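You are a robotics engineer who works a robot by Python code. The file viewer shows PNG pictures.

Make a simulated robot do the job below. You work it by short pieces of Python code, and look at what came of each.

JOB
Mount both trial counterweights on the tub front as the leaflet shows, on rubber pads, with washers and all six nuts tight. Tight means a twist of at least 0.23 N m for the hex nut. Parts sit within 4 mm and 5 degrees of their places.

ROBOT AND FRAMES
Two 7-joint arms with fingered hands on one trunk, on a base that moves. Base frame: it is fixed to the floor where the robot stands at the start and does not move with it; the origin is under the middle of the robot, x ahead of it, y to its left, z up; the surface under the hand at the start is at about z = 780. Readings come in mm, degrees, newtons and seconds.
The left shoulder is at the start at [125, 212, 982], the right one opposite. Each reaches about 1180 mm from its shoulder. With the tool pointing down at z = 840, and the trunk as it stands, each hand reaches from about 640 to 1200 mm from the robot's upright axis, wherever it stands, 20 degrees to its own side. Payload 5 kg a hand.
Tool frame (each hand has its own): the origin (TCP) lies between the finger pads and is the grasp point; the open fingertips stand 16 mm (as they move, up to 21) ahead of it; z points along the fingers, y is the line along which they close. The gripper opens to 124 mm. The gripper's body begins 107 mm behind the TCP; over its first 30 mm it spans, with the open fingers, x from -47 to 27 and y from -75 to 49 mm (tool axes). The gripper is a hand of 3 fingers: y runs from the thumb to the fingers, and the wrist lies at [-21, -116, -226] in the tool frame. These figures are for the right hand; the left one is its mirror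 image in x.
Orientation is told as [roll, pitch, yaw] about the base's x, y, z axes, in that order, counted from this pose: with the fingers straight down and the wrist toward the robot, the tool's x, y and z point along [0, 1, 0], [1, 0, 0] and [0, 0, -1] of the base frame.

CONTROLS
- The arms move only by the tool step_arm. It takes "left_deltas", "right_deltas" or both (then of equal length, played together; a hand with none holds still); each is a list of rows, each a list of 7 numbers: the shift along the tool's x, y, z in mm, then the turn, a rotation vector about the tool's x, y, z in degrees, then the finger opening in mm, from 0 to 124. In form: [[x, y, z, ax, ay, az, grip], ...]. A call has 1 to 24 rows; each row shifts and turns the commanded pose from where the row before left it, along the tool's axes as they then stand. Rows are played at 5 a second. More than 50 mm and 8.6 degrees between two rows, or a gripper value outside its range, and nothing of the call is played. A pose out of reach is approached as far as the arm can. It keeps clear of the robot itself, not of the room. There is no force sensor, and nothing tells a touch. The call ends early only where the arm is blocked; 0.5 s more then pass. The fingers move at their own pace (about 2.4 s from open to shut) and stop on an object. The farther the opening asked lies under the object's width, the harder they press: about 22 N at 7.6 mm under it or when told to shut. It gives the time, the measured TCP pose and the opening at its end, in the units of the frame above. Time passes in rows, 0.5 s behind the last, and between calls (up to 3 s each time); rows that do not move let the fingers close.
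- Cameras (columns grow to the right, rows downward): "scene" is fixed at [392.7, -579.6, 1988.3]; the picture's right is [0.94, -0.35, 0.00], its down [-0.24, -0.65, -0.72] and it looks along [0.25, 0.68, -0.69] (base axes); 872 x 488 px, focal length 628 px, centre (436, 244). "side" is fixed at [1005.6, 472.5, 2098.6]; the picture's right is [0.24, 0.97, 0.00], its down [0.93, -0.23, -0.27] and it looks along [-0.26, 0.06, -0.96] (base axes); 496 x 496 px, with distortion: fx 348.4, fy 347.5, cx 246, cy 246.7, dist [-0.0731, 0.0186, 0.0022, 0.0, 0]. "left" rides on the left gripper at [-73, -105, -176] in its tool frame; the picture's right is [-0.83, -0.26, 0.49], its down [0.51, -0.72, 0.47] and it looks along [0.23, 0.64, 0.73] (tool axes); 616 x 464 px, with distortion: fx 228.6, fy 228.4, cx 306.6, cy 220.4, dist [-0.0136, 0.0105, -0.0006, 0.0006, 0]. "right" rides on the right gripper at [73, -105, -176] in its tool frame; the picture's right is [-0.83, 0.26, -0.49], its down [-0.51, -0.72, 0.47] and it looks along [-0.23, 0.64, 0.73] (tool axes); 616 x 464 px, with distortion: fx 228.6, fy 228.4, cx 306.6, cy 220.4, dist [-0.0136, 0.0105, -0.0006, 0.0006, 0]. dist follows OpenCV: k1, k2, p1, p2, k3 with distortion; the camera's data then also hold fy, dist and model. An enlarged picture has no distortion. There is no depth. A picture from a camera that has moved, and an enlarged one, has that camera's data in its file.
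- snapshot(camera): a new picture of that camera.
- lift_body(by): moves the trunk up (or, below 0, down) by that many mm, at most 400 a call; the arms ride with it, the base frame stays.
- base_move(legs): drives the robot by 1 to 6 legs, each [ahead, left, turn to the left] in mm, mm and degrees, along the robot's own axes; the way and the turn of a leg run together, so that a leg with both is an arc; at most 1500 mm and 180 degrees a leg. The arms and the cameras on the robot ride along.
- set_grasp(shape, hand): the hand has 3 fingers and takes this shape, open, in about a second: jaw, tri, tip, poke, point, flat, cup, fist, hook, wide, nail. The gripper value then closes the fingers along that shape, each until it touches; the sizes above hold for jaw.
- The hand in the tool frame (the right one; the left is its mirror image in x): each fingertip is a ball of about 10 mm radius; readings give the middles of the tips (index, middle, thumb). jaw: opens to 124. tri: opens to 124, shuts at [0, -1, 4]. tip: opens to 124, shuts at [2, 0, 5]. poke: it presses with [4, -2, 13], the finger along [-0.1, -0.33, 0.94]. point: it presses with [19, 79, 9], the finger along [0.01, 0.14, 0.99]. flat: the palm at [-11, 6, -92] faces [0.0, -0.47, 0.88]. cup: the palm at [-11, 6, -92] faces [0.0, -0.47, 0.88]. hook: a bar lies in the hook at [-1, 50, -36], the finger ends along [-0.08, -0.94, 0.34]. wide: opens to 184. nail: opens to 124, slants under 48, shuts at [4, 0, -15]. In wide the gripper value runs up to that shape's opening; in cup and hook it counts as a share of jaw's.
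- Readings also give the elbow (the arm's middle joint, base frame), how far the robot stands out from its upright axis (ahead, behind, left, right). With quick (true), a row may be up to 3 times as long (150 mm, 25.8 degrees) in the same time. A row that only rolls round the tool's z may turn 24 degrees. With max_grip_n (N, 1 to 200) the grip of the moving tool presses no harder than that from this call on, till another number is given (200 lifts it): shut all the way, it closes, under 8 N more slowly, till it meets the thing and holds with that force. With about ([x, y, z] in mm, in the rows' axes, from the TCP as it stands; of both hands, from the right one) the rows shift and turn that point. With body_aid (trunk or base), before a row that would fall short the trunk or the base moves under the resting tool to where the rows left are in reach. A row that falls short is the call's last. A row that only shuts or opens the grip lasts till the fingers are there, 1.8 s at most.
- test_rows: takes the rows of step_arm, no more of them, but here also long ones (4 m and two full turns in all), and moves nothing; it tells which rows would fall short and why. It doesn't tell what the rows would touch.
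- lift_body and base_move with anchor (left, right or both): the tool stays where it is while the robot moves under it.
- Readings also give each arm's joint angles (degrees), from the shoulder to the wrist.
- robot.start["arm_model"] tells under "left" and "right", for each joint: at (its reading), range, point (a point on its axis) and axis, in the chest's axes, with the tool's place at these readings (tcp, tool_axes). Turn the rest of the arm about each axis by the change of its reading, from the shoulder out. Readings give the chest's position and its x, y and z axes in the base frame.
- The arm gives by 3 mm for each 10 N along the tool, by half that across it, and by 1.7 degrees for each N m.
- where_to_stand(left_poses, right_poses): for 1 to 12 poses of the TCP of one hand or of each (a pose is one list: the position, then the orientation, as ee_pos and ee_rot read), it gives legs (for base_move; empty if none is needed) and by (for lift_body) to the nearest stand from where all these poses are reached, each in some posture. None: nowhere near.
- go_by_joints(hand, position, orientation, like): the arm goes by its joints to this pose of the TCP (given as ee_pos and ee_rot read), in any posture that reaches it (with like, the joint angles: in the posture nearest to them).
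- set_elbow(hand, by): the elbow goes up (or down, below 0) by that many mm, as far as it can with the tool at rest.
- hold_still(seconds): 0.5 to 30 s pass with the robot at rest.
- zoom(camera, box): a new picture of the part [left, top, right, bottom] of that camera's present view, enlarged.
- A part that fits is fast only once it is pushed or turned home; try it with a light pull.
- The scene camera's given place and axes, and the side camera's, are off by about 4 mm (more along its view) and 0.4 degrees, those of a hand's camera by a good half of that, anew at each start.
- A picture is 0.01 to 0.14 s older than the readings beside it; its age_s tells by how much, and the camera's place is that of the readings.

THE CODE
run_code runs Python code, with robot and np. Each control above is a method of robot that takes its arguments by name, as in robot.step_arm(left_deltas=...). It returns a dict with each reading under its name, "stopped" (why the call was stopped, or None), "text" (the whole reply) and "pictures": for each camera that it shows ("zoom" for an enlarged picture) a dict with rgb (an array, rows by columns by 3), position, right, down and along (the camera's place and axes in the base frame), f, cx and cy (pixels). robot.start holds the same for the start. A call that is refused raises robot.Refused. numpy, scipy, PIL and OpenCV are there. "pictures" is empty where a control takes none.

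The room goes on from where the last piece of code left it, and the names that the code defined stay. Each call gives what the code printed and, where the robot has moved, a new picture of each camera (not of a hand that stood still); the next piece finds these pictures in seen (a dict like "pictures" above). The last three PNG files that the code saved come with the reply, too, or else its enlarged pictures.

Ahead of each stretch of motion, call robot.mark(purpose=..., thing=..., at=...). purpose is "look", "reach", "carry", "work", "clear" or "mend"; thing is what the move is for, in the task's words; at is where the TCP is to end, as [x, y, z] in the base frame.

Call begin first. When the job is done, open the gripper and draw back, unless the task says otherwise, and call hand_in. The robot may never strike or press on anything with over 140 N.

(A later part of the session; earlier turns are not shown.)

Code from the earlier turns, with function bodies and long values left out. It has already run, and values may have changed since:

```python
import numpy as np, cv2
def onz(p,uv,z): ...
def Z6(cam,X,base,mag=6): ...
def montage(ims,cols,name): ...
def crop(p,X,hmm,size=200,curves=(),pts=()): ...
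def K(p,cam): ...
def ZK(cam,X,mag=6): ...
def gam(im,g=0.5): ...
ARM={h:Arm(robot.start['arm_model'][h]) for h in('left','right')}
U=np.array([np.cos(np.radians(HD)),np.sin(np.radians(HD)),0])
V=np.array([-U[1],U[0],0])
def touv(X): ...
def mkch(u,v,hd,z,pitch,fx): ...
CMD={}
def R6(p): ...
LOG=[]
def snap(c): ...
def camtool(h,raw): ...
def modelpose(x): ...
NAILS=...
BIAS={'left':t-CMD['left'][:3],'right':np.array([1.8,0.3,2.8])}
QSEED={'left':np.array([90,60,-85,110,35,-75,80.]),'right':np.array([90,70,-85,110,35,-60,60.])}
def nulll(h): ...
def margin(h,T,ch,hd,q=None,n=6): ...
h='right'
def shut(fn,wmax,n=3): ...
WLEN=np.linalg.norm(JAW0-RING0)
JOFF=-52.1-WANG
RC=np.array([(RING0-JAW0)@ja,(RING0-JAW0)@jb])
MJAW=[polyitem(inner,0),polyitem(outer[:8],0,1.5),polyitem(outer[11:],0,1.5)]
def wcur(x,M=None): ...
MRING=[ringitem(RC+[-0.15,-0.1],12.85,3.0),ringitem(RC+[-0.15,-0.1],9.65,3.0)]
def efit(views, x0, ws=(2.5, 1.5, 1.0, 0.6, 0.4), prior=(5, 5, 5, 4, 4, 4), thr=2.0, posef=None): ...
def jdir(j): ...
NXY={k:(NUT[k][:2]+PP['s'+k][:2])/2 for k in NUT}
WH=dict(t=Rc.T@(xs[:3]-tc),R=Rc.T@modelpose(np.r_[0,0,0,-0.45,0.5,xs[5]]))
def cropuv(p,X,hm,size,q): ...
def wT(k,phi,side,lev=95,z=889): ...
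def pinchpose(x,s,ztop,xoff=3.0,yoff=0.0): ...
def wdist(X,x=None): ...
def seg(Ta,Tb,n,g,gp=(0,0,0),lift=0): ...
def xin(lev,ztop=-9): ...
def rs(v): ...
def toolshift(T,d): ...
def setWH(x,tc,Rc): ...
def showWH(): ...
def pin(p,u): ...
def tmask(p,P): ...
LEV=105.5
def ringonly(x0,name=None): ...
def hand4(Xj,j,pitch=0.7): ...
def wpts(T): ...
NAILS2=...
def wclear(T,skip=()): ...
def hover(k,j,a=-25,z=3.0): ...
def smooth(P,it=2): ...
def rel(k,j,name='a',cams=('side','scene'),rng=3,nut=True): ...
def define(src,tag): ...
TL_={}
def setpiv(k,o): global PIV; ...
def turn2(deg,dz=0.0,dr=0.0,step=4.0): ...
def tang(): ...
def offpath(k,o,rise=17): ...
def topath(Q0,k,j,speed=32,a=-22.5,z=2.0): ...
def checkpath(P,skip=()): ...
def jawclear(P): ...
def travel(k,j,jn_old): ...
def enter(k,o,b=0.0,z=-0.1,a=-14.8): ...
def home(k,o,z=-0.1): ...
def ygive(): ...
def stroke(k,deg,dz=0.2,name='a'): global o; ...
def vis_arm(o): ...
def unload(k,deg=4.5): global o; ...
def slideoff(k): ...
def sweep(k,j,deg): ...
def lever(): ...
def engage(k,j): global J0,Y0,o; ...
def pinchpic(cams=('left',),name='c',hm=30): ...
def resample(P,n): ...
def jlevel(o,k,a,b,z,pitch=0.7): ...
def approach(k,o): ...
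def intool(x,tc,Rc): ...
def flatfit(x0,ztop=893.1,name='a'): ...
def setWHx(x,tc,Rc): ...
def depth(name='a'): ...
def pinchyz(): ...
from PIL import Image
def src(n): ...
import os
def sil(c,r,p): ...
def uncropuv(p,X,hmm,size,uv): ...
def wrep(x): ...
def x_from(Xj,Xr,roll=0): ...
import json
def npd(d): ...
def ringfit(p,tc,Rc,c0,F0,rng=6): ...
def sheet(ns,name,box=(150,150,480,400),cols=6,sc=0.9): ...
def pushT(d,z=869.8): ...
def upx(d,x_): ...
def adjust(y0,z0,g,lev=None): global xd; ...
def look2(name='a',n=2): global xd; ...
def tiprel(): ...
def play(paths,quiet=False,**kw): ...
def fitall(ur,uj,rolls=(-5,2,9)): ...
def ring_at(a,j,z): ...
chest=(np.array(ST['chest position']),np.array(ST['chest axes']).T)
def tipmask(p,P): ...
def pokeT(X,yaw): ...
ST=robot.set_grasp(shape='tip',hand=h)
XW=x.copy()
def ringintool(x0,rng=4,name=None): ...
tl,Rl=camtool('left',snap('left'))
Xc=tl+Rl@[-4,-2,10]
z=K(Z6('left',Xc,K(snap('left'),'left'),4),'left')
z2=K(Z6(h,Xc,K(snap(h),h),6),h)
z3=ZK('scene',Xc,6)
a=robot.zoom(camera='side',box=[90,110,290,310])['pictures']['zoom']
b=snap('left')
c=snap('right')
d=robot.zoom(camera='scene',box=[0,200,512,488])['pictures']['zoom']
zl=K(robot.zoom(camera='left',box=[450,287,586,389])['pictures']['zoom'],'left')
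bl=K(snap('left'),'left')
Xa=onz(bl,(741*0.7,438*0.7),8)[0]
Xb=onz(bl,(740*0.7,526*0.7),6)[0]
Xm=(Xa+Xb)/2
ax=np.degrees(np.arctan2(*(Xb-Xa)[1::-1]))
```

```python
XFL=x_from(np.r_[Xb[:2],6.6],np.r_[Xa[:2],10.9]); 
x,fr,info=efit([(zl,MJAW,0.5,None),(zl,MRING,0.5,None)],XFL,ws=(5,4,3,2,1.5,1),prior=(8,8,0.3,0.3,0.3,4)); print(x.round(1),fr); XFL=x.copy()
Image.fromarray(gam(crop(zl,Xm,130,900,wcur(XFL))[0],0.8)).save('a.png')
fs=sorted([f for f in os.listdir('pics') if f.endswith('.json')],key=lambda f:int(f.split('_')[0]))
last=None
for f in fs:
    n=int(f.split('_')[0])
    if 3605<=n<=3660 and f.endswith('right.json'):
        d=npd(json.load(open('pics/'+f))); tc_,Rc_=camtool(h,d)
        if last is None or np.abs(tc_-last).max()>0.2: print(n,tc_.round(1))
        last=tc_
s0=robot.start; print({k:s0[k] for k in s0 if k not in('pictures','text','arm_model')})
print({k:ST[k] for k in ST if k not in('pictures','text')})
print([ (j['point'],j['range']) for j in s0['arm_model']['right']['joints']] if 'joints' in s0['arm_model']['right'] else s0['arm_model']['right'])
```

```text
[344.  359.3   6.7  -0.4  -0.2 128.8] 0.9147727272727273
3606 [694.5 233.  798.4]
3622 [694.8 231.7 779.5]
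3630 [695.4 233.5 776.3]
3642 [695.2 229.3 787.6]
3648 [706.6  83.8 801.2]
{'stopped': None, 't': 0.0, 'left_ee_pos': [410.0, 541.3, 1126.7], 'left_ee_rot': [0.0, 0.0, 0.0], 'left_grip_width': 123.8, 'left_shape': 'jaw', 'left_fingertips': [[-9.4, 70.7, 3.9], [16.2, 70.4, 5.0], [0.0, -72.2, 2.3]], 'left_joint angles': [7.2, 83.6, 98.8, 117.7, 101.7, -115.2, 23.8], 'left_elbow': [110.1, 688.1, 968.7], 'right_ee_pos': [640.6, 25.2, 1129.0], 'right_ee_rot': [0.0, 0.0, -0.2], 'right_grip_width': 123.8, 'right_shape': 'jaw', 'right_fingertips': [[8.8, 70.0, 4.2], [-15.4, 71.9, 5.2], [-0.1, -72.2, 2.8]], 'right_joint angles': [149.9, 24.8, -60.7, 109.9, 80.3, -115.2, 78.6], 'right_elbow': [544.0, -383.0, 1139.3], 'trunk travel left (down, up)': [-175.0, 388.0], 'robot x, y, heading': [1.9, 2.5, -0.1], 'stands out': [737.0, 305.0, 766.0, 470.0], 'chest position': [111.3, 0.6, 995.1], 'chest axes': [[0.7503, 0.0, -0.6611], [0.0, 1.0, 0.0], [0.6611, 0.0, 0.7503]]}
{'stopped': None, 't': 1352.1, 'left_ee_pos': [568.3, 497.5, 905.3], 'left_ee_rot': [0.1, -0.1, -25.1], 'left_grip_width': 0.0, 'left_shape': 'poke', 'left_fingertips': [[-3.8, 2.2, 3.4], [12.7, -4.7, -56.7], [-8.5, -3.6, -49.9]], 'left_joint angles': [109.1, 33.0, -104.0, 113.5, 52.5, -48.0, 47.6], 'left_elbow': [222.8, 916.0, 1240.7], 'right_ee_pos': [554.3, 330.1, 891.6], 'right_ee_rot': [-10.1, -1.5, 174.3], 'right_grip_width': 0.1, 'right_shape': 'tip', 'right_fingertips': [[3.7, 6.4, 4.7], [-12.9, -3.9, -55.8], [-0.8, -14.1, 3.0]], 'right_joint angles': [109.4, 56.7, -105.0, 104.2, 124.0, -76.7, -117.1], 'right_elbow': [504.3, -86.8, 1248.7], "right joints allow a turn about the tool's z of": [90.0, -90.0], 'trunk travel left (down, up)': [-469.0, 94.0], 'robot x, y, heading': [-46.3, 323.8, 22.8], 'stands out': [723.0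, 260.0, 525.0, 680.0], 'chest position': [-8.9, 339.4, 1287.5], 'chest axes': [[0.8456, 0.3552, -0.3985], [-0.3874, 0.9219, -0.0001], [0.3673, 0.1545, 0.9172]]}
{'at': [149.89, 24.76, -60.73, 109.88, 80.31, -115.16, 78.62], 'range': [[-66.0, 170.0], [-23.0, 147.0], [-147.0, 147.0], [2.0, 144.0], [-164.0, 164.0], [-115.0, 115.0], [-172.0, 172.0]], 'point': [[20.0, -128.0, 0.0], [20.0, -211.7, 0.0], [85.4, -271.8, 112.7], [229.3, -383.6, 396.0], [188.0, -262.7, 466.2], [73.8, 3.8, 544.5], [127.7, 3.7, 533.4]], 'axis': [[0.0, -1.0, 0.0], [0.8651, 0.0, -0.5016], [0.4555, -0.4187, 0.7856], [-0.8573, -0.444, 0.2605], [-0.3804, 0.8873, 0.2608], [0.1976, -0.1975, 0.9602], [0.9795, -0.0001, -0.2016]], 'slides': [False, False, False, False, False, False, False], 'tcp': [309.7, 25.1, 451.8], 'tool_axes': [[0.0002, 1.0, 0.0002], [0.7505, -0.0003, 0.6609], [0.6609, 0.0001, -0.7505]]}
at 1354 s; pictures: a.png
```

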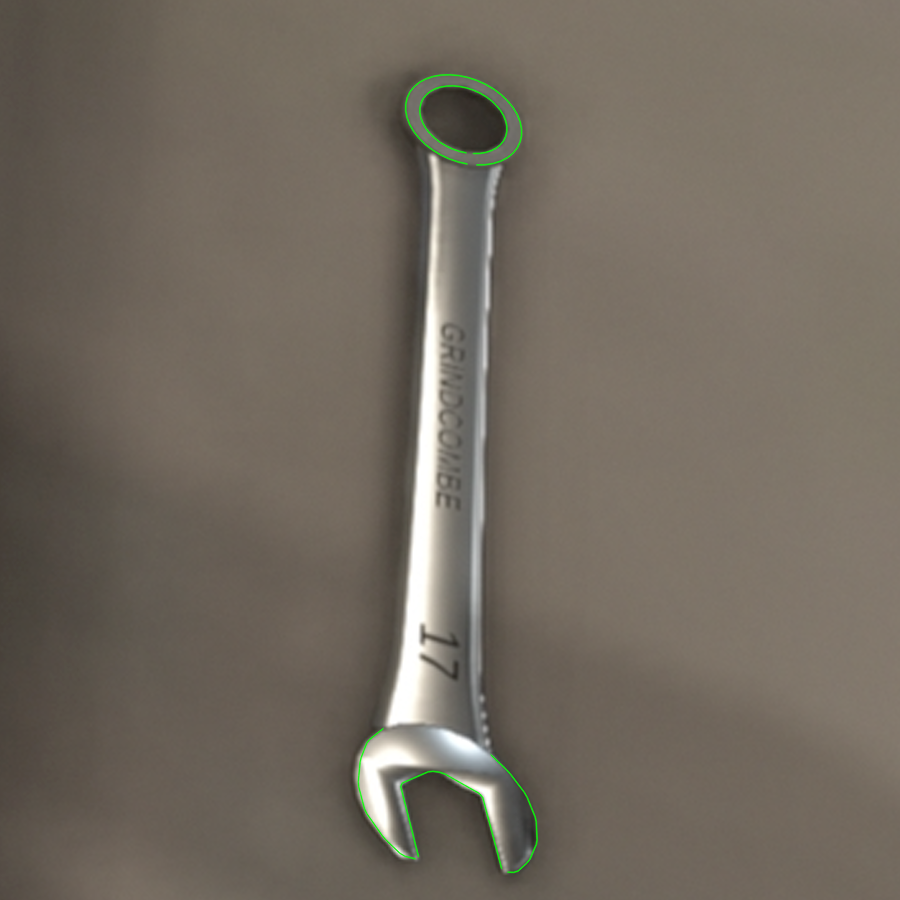

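```python
bx,by,bh=ST['robot x, y, heading']; bu,bv=np.ravel(touv(np.r_[bx,by,0]))[:2]; print(bu,bv)
Rw=modelpose(XFL); axf=XFL[5]-JOFF; Xg=XFL[:3]+Rw@np.r_[RC*(1-104/WLEN),0]; print(Xg.round(1),axf,touv(Xg))
def armrep(hh,T,ch,hd,q=None):
    m,q=margin(hh,T,ch,hd,q); pts=np.array(ARM[hh].fk(q,ch)[2]); return m,q,np.array([np.r_[np.ravel(touv(p))[:2],p[2]] for p in pts[[1,3,5]]]).round(0).tolist()
for dz,z,pit,fx in ((-292,995,41.4,110),(-400,887,48,135)):
  for du in (0,-100):
    ch=mkch(bu+du,bv,bh,z,pit,fx); q=None
    for zz in (700,500,300,100,-4):
        m,q,pp=armrep(h,np.r_[Xg[:2],zz,0,0,axf-90],ch,bh,q); print(dz,du,zz,m,q.round(0),pp)
```

```text
88.85488767197307 314.79348617276224
[379.2 282.4   7.4] 114.61427086451505 [461.13 104.51]
-292 0 700 -150 [  56.   43.   -9.  144.   56. -115.   45.] [[210.0, 101.0, 982.0], [326.0, -227.0, 651.0], [555.0, 32.0, 929.0]]
-292 0 500 -65 [  7. -18.  14. 144.  12. -73. -26.] [[210.0, 101.0, 982.0], [-20.0, 243.0, 586.0], [377.0, 65.0, 670.0]]
-292 0 300 25 [ -2.   2.   1. 127.   3. -47.  -2.] [[210.0, 101.0, 982.0], [-90.0, 87.0, 607.0], [346.0, 82.0, 526.0]]
-292 0 100 26 [  8.   3.  -1.  96.   2. -25.  -0.] [[210.0, 101.0, 982.0], [-27.0, 79.0, 565.0], [346.0, 82.0, 326.0]]
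-292 0 -4 26 [ 16.   3.  -2.  75.   2. -12.   1.] [[210.0, 101.0, 982.0], [34.0, 78.0, 536.0], [346.0, 82.0, 222.0]]
-292 -100 700 -111 [  66.   43.  -19.  138.   49. -112.   46.] [[110.0, 101.0, 982.0], [284.0, -220.0, 671.0], [502.0, 62.0, 935.0]]
-292 -100 500 -46 [ 21.   8.  -0. 138.   7. -83.   4.] [[110.0, 101.0, 982.0], [-20.0, 39.0, 524.0], [386.0, 73.0, 698.0]]
-292 -100 300 29 [ 12.   6.  -2. 121.   2. -54.   3.] [[110.0, 101.0, 982.0], [-96.0, 57.0, 551.0], [346.0, 82.0, 526.0]]
-292 -100 100 28 [ 18.   5.  -4.  91.   1. -30.   4.] [[110.0, 101.0, 982.0], [-47.0, 65.0, 530.0], [346.0, 82.0, 326.0]]
-292 -100 -4 27 [ 25.   4.  -4.  70.   0. -17.   4.] [[110.0, 101.0, 982.0], [12.0, 71.0, 513.0], [346.0, 82.0, 222.0]]
-400 0 700 -182 [ 113.   63.  -39.  139.   93. -109.   66.] [[233.0, 100.0, 872.0], [455.0, -318.0, 795.0], [595.0, 46.0, 1005.0]]
-400 0 500 -172 [  39.   -5.   24.  139.   24. -113.  -17.] [[233.0, 100.0, 872.0], [195.0, 131.0, 395.0], [522.0, -31.0, 646.0]]
-400 0 300 3 [  0.   3.   2. 143.   3. -58.  -1.] [[233.0, 100.0, 872.0], [-97.0, 82.0, 525.0], [346.0, 82.0, 526.0]]
-400 0 100 27 [  6.   4.  -1. 115.   2. -35.   1.] [[233.0, 100.0, 872.0], [-63.0, 74.0, 496.0], [346.0, 82.0, 326.0]]
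-400 0 -4 27 [ 11.   4.  -2.  98.   1. -24.   2.] [[233.0, 100.0, 872.0], [-23.0, 72.0, 467.0], [346.0, 82.0, 222.0]]
-400 -100 700 -104 [ 102.   55.  -31.  141.   75. -114.   64.] [[133.0, 100.0, 872.0], [380.0, -284.0, 725.0], [491.0, 68.0, 970.0]]
-400 -100 500 -96 [  45.    7.    3.  141.   12. -111.    3.] [[133.0, 100.0, 872.0], [141.0, 41.0, 396.0], [462.0, 59.0, 701.0]]
-400 -100 300 14 [ 16.   6.  -0. 137.   3. -68.   3.] [[133.0, 100.0, 872.0], [-90.0, 58.0, 450.0], [346.0, 82.0, 526.0]]
-400 -100 100 28 [ 17.   5.  -2. 110.   1. -42.   3.] [[133.0, 100.0, 872.0], [-81.0, 63.0, 444.0], [346.0, 82.0, 326.0]]
-400 -100 -4 28 [ 22.   5.  -3.  93.   1. -30.   4.] [[133.0, 100.0, 872.0], [-46.0, 65.0, 428.0], [346.0, 82.0, 222.0]]
at 1354 s; pictures: none, as the robot has not moved
```

```python
import time
from PIL import Image
S={c:robot.snapshot(camera=c)['pictures'][c] for c in ['scene','side','left','right']}
Image.fromarray(np.hstack([S['left']['rgb'],S['right']['rgb']])).save('a.png')
Image.fromarray(S['scene']['rgb']).save('b.png')
Image.fromarray(S['side']['rgb']).save('c.png')
print(ST['text'] if 'text' in ST else ST)
print(CMD,BIAS)
```

```text
t: 1352.1
left_ee_pos: [568.3, 497.5, 905.3]
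left_ee_rot: [0.1, -0.1, -25.1]
left_grip_width: 0.0
left_shape: poke
left_fingertips: [[-3.8, 2.2, 3.4], [12.7, -4.7, -56.7], [-8.5, -3.6, -49.9]]
left_joint angles: [109.1, 33.0, -104.0, 113.5, 52.5, -48.0, 47.6]
left_elbow: [222.8, 916.0, 1240.7]
right_ee_pos: [554.3, 330.1, 891.6]
right_ee_rot: [-10.1, -1.5, 174.3]
right_grip_width: 0.1
right_shape: tip
right_fingertips: [[3.7, 6.4, 4.7], [-12.9, -3.9, -55.8], [-0.8, -14.1, 3.0]]
right_joint angles: [109.4, 56.7, -105.0, 104.2, 124.0, -76.7, -117.1]
right_elbow: [504.3, -86.8, 1248.7]
right joints allow a turn about the tool's z of: [90.0, -90.0]
trunk travel left (down, up): [-469.0, 94.0]
robot x, y, heading: [-46.3, 323.8, 22.8]
stands out: [723.0, 260.0, 525.0, 680.0]
chest position: [-8.9, 339.4, 1287.5]
chest axes: [[0.8456, 0.3552, -0.3985], [-0.3874, 0.9219, -0.0001], [0.3673, 0.1545, 0.9172]]
{'left': array([568.86, 495.66, 903.7 ,   0.  ,   0.  , -25.  , 124.  ]), 'right': array([553.81, 329.19, 891.44,  10.1 ,   0.45, 174.13,   0.  ])} {'left': array([ 0.3, -0.7, -0.3]), 'right': array([-0.6,  0.3,  0.5])}
at 1354 s; pictures: a.png, b.png, c.png
```

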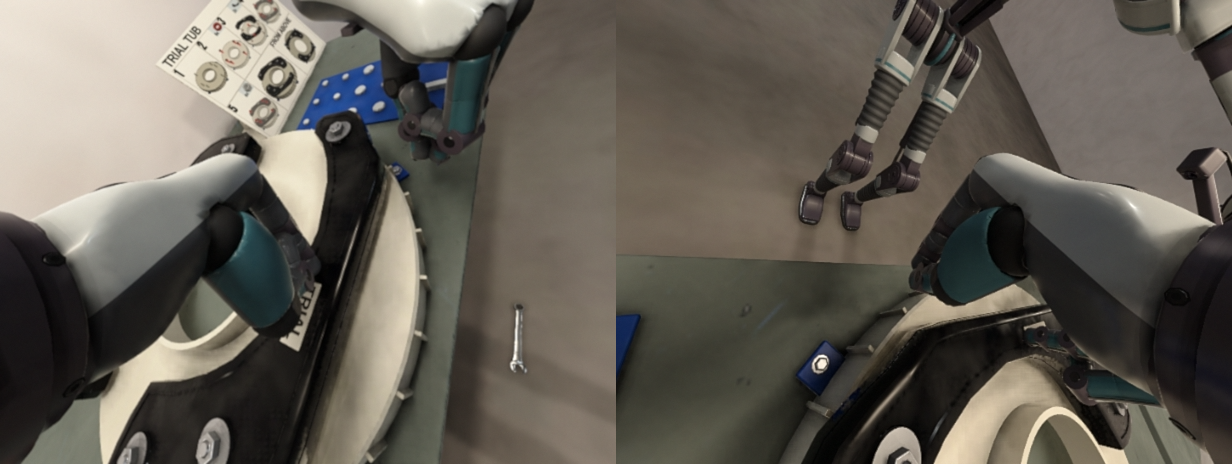

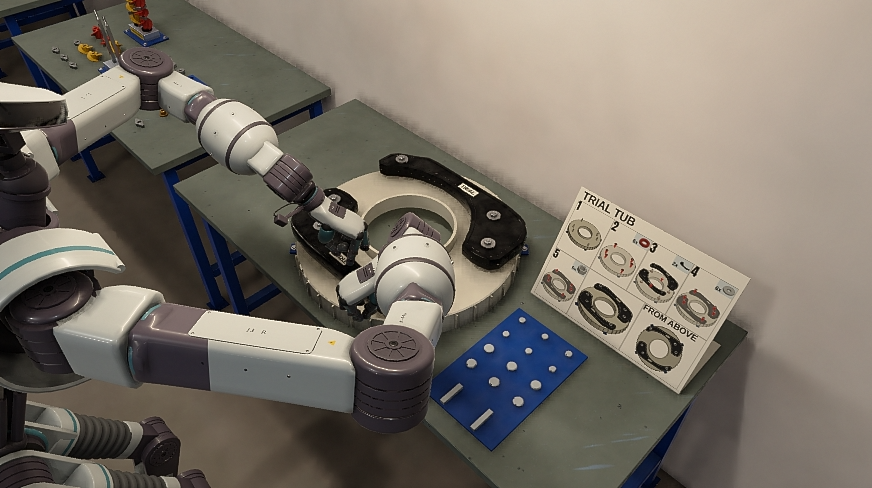

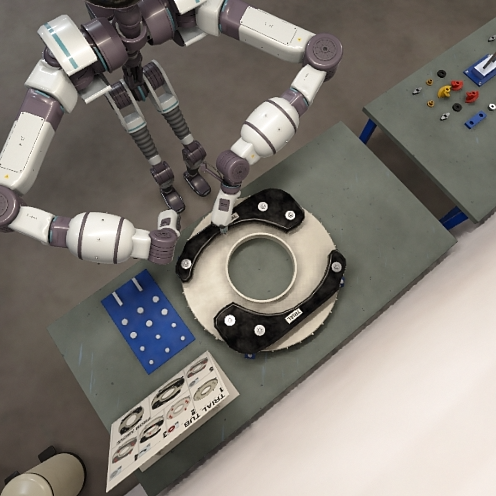

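```python
import inspect
a=ARM['right']; print(a.__dict__.keys()); print(a.rng); print(robot.start['arm_model']['right'])
q=np.array(ST['right_joint angles']); o_=a.fk(q,chest); print([np.round(x,1) for x in o_[:2]],np.round(o_[2],0))
print(QSEED, WH, LEV, TL_)
print([k for k in robot.start.keys()])
print(robot.start['chest position'],robot.start['chest axes'],robot.start.get('trunk travel left (down, up)'),robot.start.get('stands out'))
```

```text
dict_keys(['at', 'rng', 'pt', 'ax', 'tcp', 'R'])
[[ -66.  170.]
 [ -23.  147.]
 [-147.  147.]
 [   2.  144.]
 [-164.  164.]
 [-115.  115.]
 [-172.  172.]]
{'at': [149.89, 24.76, -60.73, 109.88, 80.31, -115.16, 78.62], 'range': [[-66.0, 170.0], [-23.0, 147.0], [-147.0, 147.0], [2.0, 144.0], [-164.0, 164.0], [-115.0, 115.0], [-172.0, 172.0]], 'point': [[20.0, -128.0, 0.0], [20.0, -211.7, 0.0], [85.4, -271.8, 112.7], [229.3, -383.6, 396.0], [188.0, -262.7, 466.2], [73.8, 3.8, 544.5], [127.7, 3.7, 533.4]], 'axis': [[0.0, -1.0, 0.0], [0.8651, 0.0, -0.5016], [0.4555, -0.4187, 0.7856], [-0.8573, -0.444, 0.2605], [-0.3804, 0.8873, 0.2608], [0.1976, -0.1975, 0.9602], [0.9795, -0.0001, -0.2016]], 'slides': [False, False, False, False, False, False, False], 'tcp': [309.7, 25.1, 451.8], 'tool_axes': [[0.0002, 1.0, 0.0002], [0.7505, -0.0003, 0.6609], [0.6609, 0.0001, -0.7505]]}
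[array([555. , 329.3, 888.9]), array([[-0.1, -1. , -0. ],
       [-1. ,  0.1,  0.2],
       [-0.2,  0. , -1. ]])] [[  61.  227. 1278.]
 [  94.  150. 1278.]
 [ 213.   70. 1272.]
 [ 509.  -89. 1247.]
 [ 585.   27. 1201.]
 [ 675.  299. 1111.]
 [ 641.  310. 1069.]]
{'left': array([ 90.,  60., -85., 110.,  35., -75.,  80.]), 'right': array([ 90.,  70., -85., 110.,  35., -60.,  60.])} {'t': array([-178.4 ,   35.76,   -4.35]), 'R': array([[-0.91,  0.41,  0.06],
       [ 0.41,  0.86,  0.29],
       [ 0.07,  0.29, -0.95]])} 105.5 {'D': {'turn': 71.7, 'give': -1.4900000000000002, 'arm': -3.692787626683758}, 'C': {'turn': np.float64(90.55656114422817), 'pinch': 0.888697497429463, 'arm': 0.11767189332687245, 'armread': 2.2638214621480035, 'back': np.float64(0.697418208726063)}, 'B': {'turn': np.float64(93.3016990854226), 'pinch': 0.8892514047113491, 'arm': 1.8282387603990307, 'armread': 1.930658890790143, 'back': np.float64(-0.24219734207690635)}, 'A': {'turn': np.float64(94.21229317199786), 'pinch': 0.5788489095389044, 'arm': 2.4100109979382154, 'armread': 0.8684807385560593, 'back': np.float64(1.4948272678712584)}}
['stopped', 'text', 't', 'left_ee_pos', 'left_ee_rot', 'left_grip_width', 'left_shape', 'left_fingertips', 'left_joint angles', 'left_elbow', 'right_ee_pos', 'right_ee_rot', 'right_grip_width', 'right_shape', 'right_fingertips', 'right_joint angles', 'right_elbow', 'trunk travel left (down, up)', 'robot x, y, heading', 'stands out', 'chest position', 'chest axes', 'pictures', 'arm_model']
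[111.3, 0.6, 995.1] [[0.7503, 0.0, -0.6611], [0.0, 1.0, 0.0], [0.6611, 0.0, 0.7503]] [-175.0, 388.0] [737.0, 305.0, 766.0, 470.0]
at 1354 s; pictures: none, as the robot has not moved
```

```python
def pinchT(Xs,axis,lean=3.0):
    # hand pose with the jaw at tool +x, TCP at Xs
    R=R6(np.r_[0,0,0,0,0,axis-90])
    return np.r_[Xs,0,0,axis-90]
print(R6(np.r_[0,0,0,0,0,24.6]).round(2))
def Fpose(j,lev=86):
    a=j-14.2; return pinchT(np.r_[NXY['F']-lev*jdir(a)[:2],890],a)
Rr=np.r_[670.1,172.8,0]+102*jdir(-66.3)
def Rpose(psi): return np.r_[Rr[:2],795,0,0,psi]
print(touv(Rr),[touv(Fpose(j)) for j in (235.4,145.4,175.4,85.4)])
def chain(Ts,chs,hd):
    out=[];q=None
    for T,ch in zip(Ts,chs):
        if q is None: m,q=margin('right',T,ch,hd)
        else:
            for s in np.linspace(0,1,5)[1:]:
                Q=Tp+(T-Tp)*s; c=(chp[0]+(ch[0]-chp[0])*s,ch[1] if s>0.5 else chp[1]); q,ep,er,_=ARM['right'].ik(Q[:3],R6(Q),q,c,it=10,null=nulll('right'),gain=0.6)
            m,q=margin('right',T,ch,hd,q,n=3)
        out.append(m); Tp,chp=T,ch
    return out
t0=time.time(); res=[]
for hd in (25,45,60):
  for bu in (-60,30,100):
    for bv in (100,220,330):
        hi=mkch(bu,bv,hd,1287,23.5,40.5); lo=mkch(bu,bv,hd,995,41.4,110)
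        Xg3=lambda z,du=0:np.r_[Xg[:2]+du*U[:2],z,0,0,24.6]
        m1=chain([Xg3(930,40),Xg3(800,40),Xg3(600),Xg3(300),Xg3(0)],[hi,hi,hi,lo,lo],hd)
        m2=chain([Xg3(930,40),Fpose(235.4),Fpose(145.4),Rpose(130),Rpose(190),Rpose(204)],[hi]*6,hd)
        m3=chain([Xg3(930,40),Fpose(175.4),Fpose(85.4)],[hi]*3,hd)
        print(hd,bu,bv,m1,m2[1:],m3[1:])
print(time.time()-t0)
```

```text
[[-0.42  0.91  0.  ]
 [ 0.91  0.42  0.  ]
 [ 0.    0.   -1.  ]]
[ 682.29 -215.5 ] [array([841.81,  56.09]), array([785.28, -51.59]), array([822.9, -27.8]), array([701.38, -32.68])]
25 -60 100 [23, 31, 37, 35, 37] [7, 26, 34, 21, 14] [49, 26]
25 -60 220 [15, 31, 49, 45, 47] [8, 38, 35, 13, 4] [52, 28]
25 -60 330 [14, 30, 52, 52, 47] [-6, 43, 18, -3, -24] [45, 35]
25 30 100 [5, 22, 26, 27, 28] [-94, 26, 35, 26, 24] [26, 25]
25 30 220 [-35, 11, 48, 40, 32] [21, 48, 27, 17, 14] [34, 4]
25 30 330 [-42, 9, 33, 32, 29] [19, 58, 23, 12, 3] [28, 10]
25 100 100 [-34, 9, 27, 24, 40] [41, 31, 31, 30, 28] [49, 18]
25 100 220 [-75, -10, 39, 34, 38] [26, 51, 34, 17, 20] [42, 12]
25 100 330 [-84, -21, 27, 28, 28] [21, 59, 26, 15, 8] [27, 7]
45 -60 100 [5, 22, 37, 33, 39] [36, 29, 27, 26, 19] [49, 22]
45 -60 220 [-19, 14, 51, 42, 38] [21, 63, 32, 13, 9] [44, 12]
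45 -60 330 [-15, 15, 52, 45, 51] [3, 34, 4, -16, -32] [56, 31]
45 30 100 [-60, 5, 37, 38, 44] [44, 55, 37, 24, 21] [63, 9]
45 30 220 [-84, -20, 38, 33, 39] [23, 61, 38, 15, 15] [35, 2]
45 30 330 [-72, -10, 40, 36, 55] [21, 28, 41, 14, 14] [57, 37]
45 100 100 [-98, -41, 35, 35, 44] [34, 35, 35, 20, 18] [56, 9]
45 100 220 [-137, -70, 32, 29, 51] [24, 42, 36, 20, 17] [29, 7]
45 100 330 [-120, -56, 33, 32, 54] [34, 40, 28, 16, 8] [32, 19]
60 -60 100 [-39, 10, 41, 40, 45] [27, 46, 27, 23, 25] [59, 14]
60 -60 220 [-61, 5, 44, 39, 51] [21, 32, 46, 20, 18] [23, 39]
60 -60 330 [-36, 9, 27, 28, 20] [22, 40, 12, 1, -12] [24, 29]
60 30 100 [-109, -52, 35, 33, 48] [22, 42, 29, 28, 26] [52, 13]
60 30 220 [-121, -57, 34, 31, 33] [24, 44, 26, 20, 15] [27, 7]
60 30 330 [-85, -31, -164, -161, -384] [31, 31, 21, 9, 1] [30, 27]
60 100 100 [-124, -59, 30, 30, 49] [23, 25, 39, 43, 37] [32, 5]
60 100 220 [-185, -119, 29, 29, 45] [25, 35, 26, 18, 16] [26, 5]
60 100 330 [-136, -77, -165, -167, -400] [27, 23, 24, 13, 5] [31, 13]
37.64505863189697
at 1354 s; pictures: none, as the robot has not moved
```

```python
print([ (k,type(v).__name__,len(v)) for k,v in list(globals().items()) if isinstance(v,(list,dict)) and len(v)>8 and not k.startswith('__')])
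t0=time.time()
for hd in (22.8,33):
  for bu in (-40,0,40):
    for bv in (60,130):
        hi=mkch(bu,bv,hd,1287,23.5,40.5); lo=mkch(bu,bv,hd,995,41.4,110)
        Xg3=lambda z,du=0,dv=0,yaw=24.6:np.r_[Xg[:2]+du*U[:2]+dv*V[:2],z,0,0,yaw]
        m1=chain([Xg3(930,70,-60,50),Xg3(800,50,-40,35),Xg3(600),Xg3(300),Xg3(0),Xg3(300),Xg3(600),Xg3(800,50,-40,35),Xg3(930,70,-60,50),Fpose(235.4,80),Fpose(145.4,80),Rpose(130),Rpose(190),Rpose(204)],[hi,hi,hi,lo,lo,lo]+[hi]*8,hd)
        print(hd,bu,bv,m1)
print(time.time()-t0)
```

```text
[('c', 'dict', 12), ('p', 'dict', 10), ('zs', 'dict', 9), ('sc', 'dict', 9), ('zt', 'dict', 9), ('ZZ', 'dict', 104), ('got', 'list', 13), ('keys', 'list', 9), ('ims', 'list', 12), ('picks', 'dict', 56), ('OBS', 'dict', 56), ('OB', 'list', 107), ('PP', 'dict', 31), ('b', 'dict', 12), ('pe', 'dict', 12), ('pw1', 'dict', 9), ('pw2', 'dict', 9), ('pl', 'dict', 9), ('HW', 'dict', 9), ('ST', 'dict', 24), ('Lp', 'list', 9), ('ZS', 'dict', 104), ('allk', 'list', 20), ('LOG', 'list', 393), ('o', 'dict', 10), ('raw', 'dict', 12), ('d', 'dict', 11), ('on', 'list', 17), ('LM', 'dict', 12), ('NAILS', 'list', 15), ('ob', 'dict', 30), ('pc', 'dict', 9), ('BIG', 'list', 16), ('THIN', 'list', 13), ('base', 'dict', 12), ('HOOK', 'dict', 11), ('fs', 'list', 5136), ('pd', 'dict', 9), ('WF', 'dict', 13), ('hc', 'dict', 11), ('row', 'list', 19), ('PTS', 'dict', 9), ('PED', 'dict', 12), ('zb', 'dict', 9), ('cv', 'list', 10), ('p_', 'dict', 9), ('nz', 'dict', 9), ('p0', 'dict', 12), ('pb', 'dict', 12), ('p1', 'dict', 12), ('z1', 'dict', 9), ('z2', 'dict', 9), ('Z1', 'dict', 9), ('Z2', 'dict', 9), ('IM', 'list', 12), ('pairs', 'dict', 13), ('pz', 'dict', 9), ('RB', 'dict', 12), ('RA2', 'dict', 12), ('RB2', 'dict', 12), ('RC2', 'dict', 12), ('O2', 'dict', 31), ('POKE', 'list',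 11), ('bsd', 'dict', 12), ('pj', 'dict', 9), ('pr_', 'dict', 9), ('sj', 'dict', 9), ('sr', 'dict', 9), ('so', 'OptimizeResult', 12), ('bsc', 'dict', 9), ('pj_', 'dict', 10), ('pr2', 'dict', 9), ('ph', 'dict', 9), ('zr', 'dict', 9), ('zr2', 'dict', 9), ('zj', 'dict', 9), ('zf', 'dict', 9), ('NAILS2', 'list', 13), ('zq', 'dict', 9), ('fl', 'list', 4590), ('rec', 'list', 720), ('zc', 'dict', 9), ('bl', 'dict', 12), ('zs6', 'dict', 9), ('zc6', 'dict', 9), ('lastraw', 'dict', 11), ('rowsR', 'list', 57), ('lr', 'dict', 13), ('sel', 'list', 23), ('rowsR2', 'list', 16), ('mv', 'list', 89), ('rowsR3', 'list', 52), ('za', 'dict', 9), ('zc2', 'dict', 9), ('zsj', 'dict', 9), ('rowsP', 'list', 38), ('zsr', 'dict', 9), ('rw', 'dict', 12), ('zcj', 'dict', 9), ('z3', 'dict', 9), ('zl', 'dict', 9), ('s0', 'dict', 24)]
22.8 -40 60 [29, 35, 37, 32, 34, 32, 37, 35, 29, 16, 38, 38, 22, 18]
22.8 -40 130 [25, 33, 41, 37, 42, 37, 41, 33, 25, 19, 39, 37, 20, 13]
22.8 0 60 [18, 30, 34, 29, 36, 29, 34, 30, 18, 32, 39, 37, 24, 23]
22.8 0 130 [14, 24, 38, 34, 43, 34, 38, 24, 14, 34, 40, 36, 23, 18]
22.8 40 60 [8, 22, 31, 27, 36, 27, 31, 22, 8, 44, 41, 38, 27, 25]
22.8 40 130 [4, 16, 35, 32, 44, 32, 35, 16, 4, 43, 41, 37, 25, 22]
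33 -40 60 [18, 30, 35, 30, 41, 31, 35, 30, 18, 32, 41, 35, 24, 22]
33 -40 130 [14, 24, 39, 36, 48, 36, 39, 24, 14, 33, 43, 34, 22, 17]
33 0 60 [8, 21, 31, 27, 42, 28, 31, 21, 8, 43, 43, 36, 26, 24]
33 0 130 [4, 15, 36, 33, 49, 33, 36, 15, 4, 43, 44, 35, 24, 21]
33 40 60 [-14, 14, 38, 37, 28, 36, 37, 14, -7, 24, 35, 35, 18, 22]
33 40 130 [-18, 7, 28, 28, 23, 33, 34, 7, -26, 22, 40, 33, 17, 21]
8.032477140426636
at 1354 s; pictures: none, as the robot has not moved
```

```python
print(NAILS); print(NAILS2)
print(LOG[-1] if not isinstance(LOG[-1],dict) else {k:v for k,v in LOG[-1].items() if k not in('pictures','text')})
```

```text
[(3, -35, -15, 10), (0, -50, -19, 11), (0, -64, -24, 14), (-3, -62, -45, 14), (-5, -60, -65, 19), (-10, -45, -90, 26), (3, 34, -14, 10), (2, 52, -30, 13), (3, 68, -55, 14), (5, 58, -80, 14), (5, 50, -100, 16), (-14, 20, -40, 13), (-15, 48, -45, 14), (-18, 52, -75, 14), (-20, 50, -100, 16)]
[(6, 12.8, -14.4, 10.3), (3.1, -18.6, -16.1, 10.5), (5, 32, -24, 11), (5, 52, -48, 13), (5, 52, -80, 14), (5, 50, -100, 16), (10, -38, -20, 12), (0, -55, -40, 14), (-5, -55, -65, 19), (-10, -45, -90, 26), (-14, 15, -45, 12), (-15, 40, -50, 14), (-18, 52, -75, 14)]
('right', array([553.81, 329.19, 891.44,  10.1 ,   0.45, 174.13,   0.  ]), array([554.3 , 330.1 , 891.6 ,  10.2 ,   0.47, 174.17]), {'stopped': None, 'text': "t: 1352.1\nleft_ee_pos: [568.3, 497.5, 905.3]\nleft_ee_rot: [0.1, -0.1, -25.1]\nleft_grip_width: 0.0\nleft_shape: poke\nleft_fingertips: [[-3.8, 2.2, 3.4], [12.7, -4.7, -56.7], [-8.5, -3.6, -49.9]]\nleft_joint angles: [109.1, 33.0, -104.0, 113.5, 52.5, -48.0, 47.6]\nleft_elbow: [222.8, 916.0, 1240.7]\nright_ee_pos: [554.3, 330.1, 891.6]\nright_ee_rot: [-10.1, -1.5, 174.3]\nright_grip_width: 0.1\nright_shape: tip\nright_fingertips: [[3.7, 6.4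, 4.7], [-12.9, -3.9, -55.8], [-0.8, -14.1, 3.0]]\nright_joint angles: [109.4, 56.7, -105.0, 104.2, 124.0, -76.7, -117.1]\nright_elbow: [504.3, -86.8, 1248.7]\nright joints allow a turn about the tool's z of: [90.0, -90.0]\ntrunk travel left (down, up): [-469.0, 94.0]\nrobot x, y, heading: [-46.3, 323.8, 22.8]\nstands out: [723.0, 260.0, 525.0, 680.0]\nchest position: [-8.9, 339.4, 1287.5]\nchest axes: [[0.8456, 0.3552, -0.3985], [-0.3874, 0.9219, -0.0001], [0.3673, 0.1545, 0.9172]]", 't': 1352.1, 'left_ee_pos': [568.3, 497.5, 905.3], 'left_ee_rot': [0.1, -0.1, -25.1], 'left_grip_width': 0.0, 'left_shape': 'poke', 'left_fingertips': [[-3.8, 2.2, 3.4], [12.7, -4.7, -56.7], [-8.5, -3.6, -49.9]], 'left_joint angles': [109.1, 33.0, -104.0, 113.5, 52.5, -48.0, 47.6], 'left_elbow': [222.8, 916.0, 1240.7], 'right_ee_pos': [554.3, 330.1, 891.6], 'right_ee_rot': [-10.1, -1.5, 174.3], 'right_grip_width': 0.1, 'right_shape': 'tip', 'right_fingertips': [[3.7, 6.4, 4.7], [-12.9, -3.9, -55.8], [-0.8, -14.1, 3.0]], 'right_joint angles': [109.4, 56.7, -105.0, 104.2, 124.0, -76.7, -117.1], 'right_elbow': [504.3, -86.8, 1248.7], "right joints allow a turn about the tool's z of": [90.0, -90.0], 'trunk travel left (down, up)': [-469.0, 94.0], 'robot x, y, heading': [-46.3, 323.8, 22.8], 'stands out': [723.0, 260.0, 525.0, 680.0], 'chest position': [-8.9, 339.4, 1287.5], 'chest axes': [[0.8456, 0.3552, -0.3985], [-0.3874, 0.9219, -0.0001], [0.3673, 0.1545, 0.9172]]})
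at 1354 s; pictures: none, as the robot has not moved
```

```python
last=None
for i,(hh,c_,m_,st) in enumerate(LOG):
    if hh!='right' or st['t']<900: continue
    ft=np.array(st['right_fingertips'])
    key=(st['right_shape'],c_[6],st['right_grip_width'],tuple(ft.ravel()))
    if st['right_shape']=='nail':
        print(i,st['t'],'cmd %.0f'%c_[6],'w',st['right_grip_width'],'I',ft[0].tolist(),'T',ft[2].tolist(),'M',ft[1,2],'z %.1f/%.1f'%(c_[2],m_[2]))
```

```text
] M -70.1 z 783.8/782.6
251 951.9 cmd 0 w 12.3 I [6.0, 15.4, -15.9] T [3.8, -17.8, -16.5] M -72.4 z 803.8/803.5
252 955.9 cmd 0 w 12.2 I [6.0, 15.4, -15.9] T [3.8, -17.8, -16.5] M -72.4 z 922.0/920.7
253 959.7 cmd 0 w 10.9 I [6.0, 14.4, -13.9] T [2.6, -17.6, -15.5] M -72.4 z 894.1/892.7
254 960.7 cmd 0 w 11.0 I [6.0, 14.4, -13.9] T [2.6, -17.6, -15.5] M -72.4 z 889.1/888.6
255 961.5 cmd 0 w 11.0 I [6.1, 14.8, -14.0] T [2.4, -17.3, -17.5] M -72.4 z 887.8/887.7
256 965.2 cmd 0 w 11.1 I [6.1, 14.8, -14.0] T [4.8, -16.7, -16.2] M -72.4 z 886.4/887.3
257 968.5 cmd 0 w 10.6 I [5.9, 13.9, -15.0] T [3.0, -18.0, -16.3] M -72.4 z 886.2/886.8
258 1039.1 cmd 27 w 27.8 I [4.1, 23.9, -14.9] T [2.3, -25.6, -16.8] M -56.3 z 925.0/926.2
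283 1122.9 cmd 28 w 29.0 I [4.0, 23.6, -14.3] T [3.0, -24.4, -17.5] M -56.4 z 799.7/800.2
284 1124.3 cmd 28 w 28.9 I [4.0, 23.6, -14.3] T [3.0, -24.4, -17.5] M -57.1 z 775.8/779.2
285 1126.4 cmd 0 w 12.5 I [4.8, 15.5, -15.6] T [2.9, -16.2, -16.9] M -66.3 z 775.8/777.5
286 1127.9 cmd 0 w 10.5 I [4.9, 15.8, -14.0] T [2.6, -16.4, -15.4] M -71.4 z 787.8/787.8
287 1132.8 cmd 0 w 10.4 I [4.9, 15.8, -14.0] T [2.6, -16.4, -15.4] M -71.4 z 801.6/802.0
288 1133.9 cmd 0 w 10.4 I [4.9, 15.8, -14.0] T [2.0, -15.8, -17.0] M -71.4 z 791.1/791.5
289 1135.3 cmd 30 w 29.9 I [3.9, 24.2, -14.5] T [2.9, -26.1, -16.9] M -57.7 z 791.1/790.8
290 1136.8 cmd 30 w 29.9 I [3.9, 24.2, -14.5] T [2.9, -26.1, -16.9] M -56.9 z 828.0/828.0
313 1182.6 cmd 28 w 31.4 I [4.2, 24.2, -14.2] T [3.1, -28.3, -17.6] M -57.2 z 887.1/886.2
314 1184.1 cmd 28 w 28.9 I [4.0, 23.7, -14.7] T [2.7, -25.7, -16.2] M -56.5 z 872.6/873.1
315 1185.8 cmd 0 w 8.0 I [6.0, 12.8, -14.4] T [3.1, -18.6, -16.1] M -63.2 z 872.6/873.2
316 1186.2 cmd 0 w 8.5 I [6.0, 12.8, -14.4] T [3.1, -18.6, -16.1] M -65.2 z 872.6/873.2
317 1187.5 cmd 0 w 7.2 I [6.0, 12.8, -14.4] T [3.1, -18.6, -16.1] M -65.2 z 884.6/885.1
318 1191.6 cmd 0 w 5.7 I [6.0, 11.8, -13.2] T [3.1, -18.6, -16.1] M -65.7 z 893.3/891.7
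319 1192.6 cmd 0 w 5.7 I [6.0, 11.8, -13.2] T [3.1, -18.6, -16.1] M -64.0 z 892.4/892.5
320 1193.6 cmd 0 w 5.6 I [6.0, 11.8, -13.2] T [3.1, -18.6, -16.1] M -64.0 z 891.1/890.9
321 1195.1 cmd 0 w 5.6 I [6.0, 11.8, -13.2] T [3.1, -18.6, -16.1] M -64.0 z 890.6/890.6
322 1197.6 cmd 0 w 4.9 I [6.0, 11.8, -13.2] T [3.1, -18.6, -16.1] M -64.0 z 891.0/890.2
323 1199.8 cmd 0 w 4.8 I [6.0, 10.9, -13.0] T [4.3, -18.9, -15.3] M -64.0 z 891.3/892.1
324 1200.7 cmd 0 w 5.1 I [6.4, 12.8, -12.5] T [3.7, -18.5, -16.9] M -64.0 z 891.3/892.1
325 1201.8 cmd 0 w 5.1 I [6.4, 12.8, -12.5] T [3.1, -17.4, -15.5] M -64.0 z 891.8/892.9
326 1206.3 cmd 0 w 5.3 I [6.4, 12.8, -12.5] T [3.1, -17.4, -15.5] M -64.0 z 893.2/892.4
327 1207.4 cmd 0 w 5.3 I [6.4, 12.8, -12.5] T [3.1, -17.4, -15.5] M -64.0 z 891.7/890.6
328 1208.5 cmd 0 w 5.3 I [6.4, 12.8, -12.5] T [3.1, -17.4, -15.5] M -64.0 z 892.4/892.0
329 1209.9 cmd 0 w 5.3 I [6.4, 12.8, -12.5] T [3.1, -17.4, -15.5] M -64.0 z 892.2/891.4
330 1212.6 cmd 0 w 5.2 I [6.4, 12.8, -12.5] T [3.1, -17.4, -15.5] M -64.0 z 892.5/892.4
331 1214.5 cmd 0 w 5.2 I [6.4, 12.8, -12.5] T [3.1, -19.7, -16.5] M -64.0 z 892.7/892.9
332 1216.1 cmd 0 w 4.7 I [6.3, 10.7, -12.8] T [3.1, -19.7, -16.5] M -64.0 z 892.9/894.1
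333 1217.0 cmd 0 w 5.1 I [5.2, 12.0, -12.7] T [3.3, -18.4, -15.6] M -64.0 z 892.9/891.4
334 1218.1 cmd 0 w 5.1 I [5.2, 12.0, -12.7] T [3.3, -18.4, -15.6] M -64.0 z 893.4/893.4
335 1222.0 cmd 0 w 5.2 I [5.2, 12.0, -12.7] T [3.7, -17.9, -16.3] M -64.0 z 893.4/893.1
337 1222.9 cmd 0 w 5.2 I [5.2, 12.0, -12.7] T [3.7, -17.9, -16.3] M -64.0 z 892.3/892.5
338 1224.1 cmd 0 w 5.2 I [5.2, 12.0, -12.7] T [3.7, -17.9, -16.3] M -64.0 z 891.2/891.1
339 1225.3 cmd 0 w 5.2 I [5.2, 12.0, -12.7] T [2.8, -18.1, -16.8] M -64.0 z 891.4/889.3
340 1228.6 cmd 0 w 5.2 I [5.2, 12.0, -12.7] T [2.9, -18.9, -16.0] M -64.0 z 891.9/893.0
341 1230.4 cmd 0 w 5.2 I [5.2, 12.0, -12.7] T [2.9, -18.9, -15.0] M -64.0 z 891.6/891.8
342 1231.5 cmd 0 w 5.1 I [5.2, 12.0, -12.7] T [2.1, -18.6, -14.9] M -64.0 z 891.4/892.3
343 1232.2 cmd 0 w 4.7 I [5.2, 12.0, -12.7] T [3.1, -18.4, -15.2] M -64.0 z 891.4/890.4
344 1233.5 cmd 0 w 4.8 I [5.2, 12.0, -12.7] T [3.1, -18.4, -15.2] M -64.0 z 891.9/890.4
345 1238.8 cmd 0 w 5.5 I [6.3, 10.9, -14.2] T [3.1, -18.4, -15.2] M -70.3 z 893.6/893.4
346 1239.7 cmd 0 w 5.5 I [6.3, 10.9, -14.2] T [3.1, -18.4, -15.2] M -70.3 z 891.4/891.5
347 1240.9 cmd 0 w 5.5 I [6.3, 10.9, -14.2] T [4.1, -17.3, -14.9] M -70.3 z 891.5/891.4
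348 1242.3 cmd 0 w 5.4 I [6.3, 10.9, -14.2] T [3.1, -17.7, -15.0] M -70.3 z 891.7/891.1
349 1246.0 cmd 0 w 4.2 I [6.8, 12.3, -12.3] T [3.1, -17.7, -15.0] M -70.3 z 891.5/892.3
350 1248.3 cmd 0 w 3.7 I [5.6, 11.1, -13.0] T [3.1, -17.7, -15.0] M -70.3 z 891.2/891.9
351 1249.1 cmd 0 w 3.7 I [6.3, 12.3, -13.5] T [3.1, -17.7, -15.0] M -70.3 z 891.2/891.2
352 1250.3 cmd 0 w 3.4 I [6.3, 12.3, -13.5] T [3.1, -17.7, -15.0] M -70.3 z 891.7/891.7
353 1253.6 cmd 0 w 0.5 I [7.1, 5.4, -17.2] T [3.0, -11.2, -18.2] M -70.2 z 886.9/887.2
354 1255.4 cmd 28 w 28.3 I [3.7, 23.8, -15.0] T [3.1, -24.7, -15.8] M -57.2 z 894.3/894.1
355 1256.7 cmd 28 w 28.3 I [3.7, 23.8, -15.0] T [3.1, -24.7, -15.8] M -57.2 z 883.0/883.0
356 1257.4 cmd 28 w 28.3 I [3.7, 23.8, -15.0] T [3.1, -24.7, -15.8] M -57.2 z 881.8/883.2
357 1258.9 cmd 0 w 4.0 I [6.7, 10.6, -14.3] T [2.9, -16.6, -16.2] M -57.2 z 881.8/884.8
358 1259.8 cmd 0 w 0.0 I [7.4, 1.9, -16.0] T [1.6, -11.1, -18.7] M -67.3 z 881.8/882.4
359 1261.0 cmd 0 w 0.0 I [7.3, 3.7, -15.0] T [1.9, -9.4, -16.7] M -69.3 z 884.3/883.9
360 1273.1 cmd 28 w 28.5 I [3.6, 23.7, -14.6] T [2.8, -24.2, -17.0] M -57.2 z 895.2/895.7
361 1274.1 cmd 28 w 28.5 I [3.6, 23.7, -14.6] T [2.8, -24.2, -17.0] M -57.2 z 884.6/884.2
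362 1274.8 cmd 28 w 28.5 I [3.6, 23.7, -14.6] T [2.8, -24.2, -17.0] M -57.2 z 883.5/883.5
363 1276.7 cmd 0 w 0.7 I [6.9, 6.3, -15.7] T [3.8, -11.0, -17.7] M -61.9 z 883.5/883.5
364 1278.9 cmd 26 w 23.0 I [4.9, 21.7, -13.9] T [2.8, -23.2, -15.7] M -56.2 z 896.2/897.6
365 1280.3 cmd 26 w 26.7 I [5.0, 24.3, -14.1] T [2.8, -24.8, -16.3] M -56.2 z 879.0/879.8
366 1281.4 cmd 0 w 14.7 I [5.7, 11.5, -15.6] T [2.8, -23.5, -16.6] M -56.2 z 879.0/882.0
367 1282.2 cmd 0 w 3.8 I [7.0, 4.6, -15.8] T [4.1, -15.6, -17.5] M -61.0 z 879.0/881.6
368 1283.5 cmd 0 w 0.0 I [6.6, 2.6, -16.8] T [1.9, -12.2, -17.1] M -70.0 z 885.0/887.3
369 1287.6 cmd 0 w 0.0 I [7.9, 2.5, -16.8] T [2.1, -9.5, -17.7] M -70.0 z 898.5/899.5
370 1290.1 cmd 0 w 0.0 I [7.2, 2.6, -16.5] T [3.2, -9.8, -17.5] M -70.0 z 869.3/869.7
371 1309.2 cmd 29 w 28.6 I [4.0, 24.0, -13.8] T [3.9, -25.2, -17.4] M -56.7 z 897.1/895.8
372 1310.4 cmd 29 w 28.6 I [4.0, 24.0, -13.8] T [3.9, -25.2, -17.4] M -56.7 z 883.2/884.8
373 1311.0 cmd 29 w 28.6 I [4.0, 24.0, -13.8] T [3.9, -25.2, -17.4] M -56.7 z 881.3/883.0
374 1312.3 cmd 20 w 20.0 I [4.6, 19.6, -15.0] T [2.8, -21.1, -17.4] M -57.2 z 880.6/881.7
375 1313.2 cmd 13 w 14.5 I [5.7, 16.1, -16.5] T [2.8, -16.0, -18.3] M -62.9 z 880.6/881.5
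376 1313.9 cmd 10 w 8.2 I [6.2, 13.4, -16.1] T [2.7, -13.2, -17.2] M -70.3 z 880.6/881.7
377 1314.9 cmd 24 w 23.5 I [4.9, 21.5, -14.0] T [3.2, -22.8, -16.9] M -57.7 z 880.6/881.7
378 1316.2 cmd 20 w 20.1 I [4.8, 19.6, -14.8] T [3.2, -21.2, -17.4] M -57.0 z 880.3/882.3
379 1317.1 cmd 13 w 15.5 I [5.9, 16.0, -16.1] T [3.0, -15.1, -18.4] M -62.6 z 880.3/880.2
380 1318.2 cmd 13 w 11.7 I [5.5, 16.1, -13.9] T [2.7, -17.0, -17.2] M -63.7 z 886.3/884.4
381 1319.1 cmd 30 w 29.7 I [3.9, 24.9, -14.3] T [2.9, -24.3, -16.1] M -57.3 z 886.3/884.6
382 1320.4 cmd 42 w 41.7 I [2.9, 31.3, -14.0] T [3.2, -32.1, -16.4] M -57.3 z 926.3/928.8
383 1324.2 cmd 42 w 41.7 I [2.9, 31.3, -14.0] T [3.2, -32.1, -16.4] M -57.3 z 872.1/871.0
384 1325.3 cmd 33 w 30.6 I [4.0, 23.6, -15.1] T [3.3, -25.5, -17.7] M -57.3 z 873.3/873.8
385 1326.5 cmd 0 w 10.8 I [6.6, 11.8, -14.3] T [3.1, -18.6, -16.1] M -56.1 z 873.3/873.4
386 1329.2 cmd 14 w 12.3 I [5.4, 15.9, -14.4] T [3.8, -17.5, -15.5] M -56.5 z 903.3/903.9
388 1335.2 cmd 14 w 12.3 I [5.4, 15.9, -14.4] T [3.8, -17.5, -15.5] M -56.5 z 933.3/933.3
at 1354 s; pictures: none, as the robot has not moved
```

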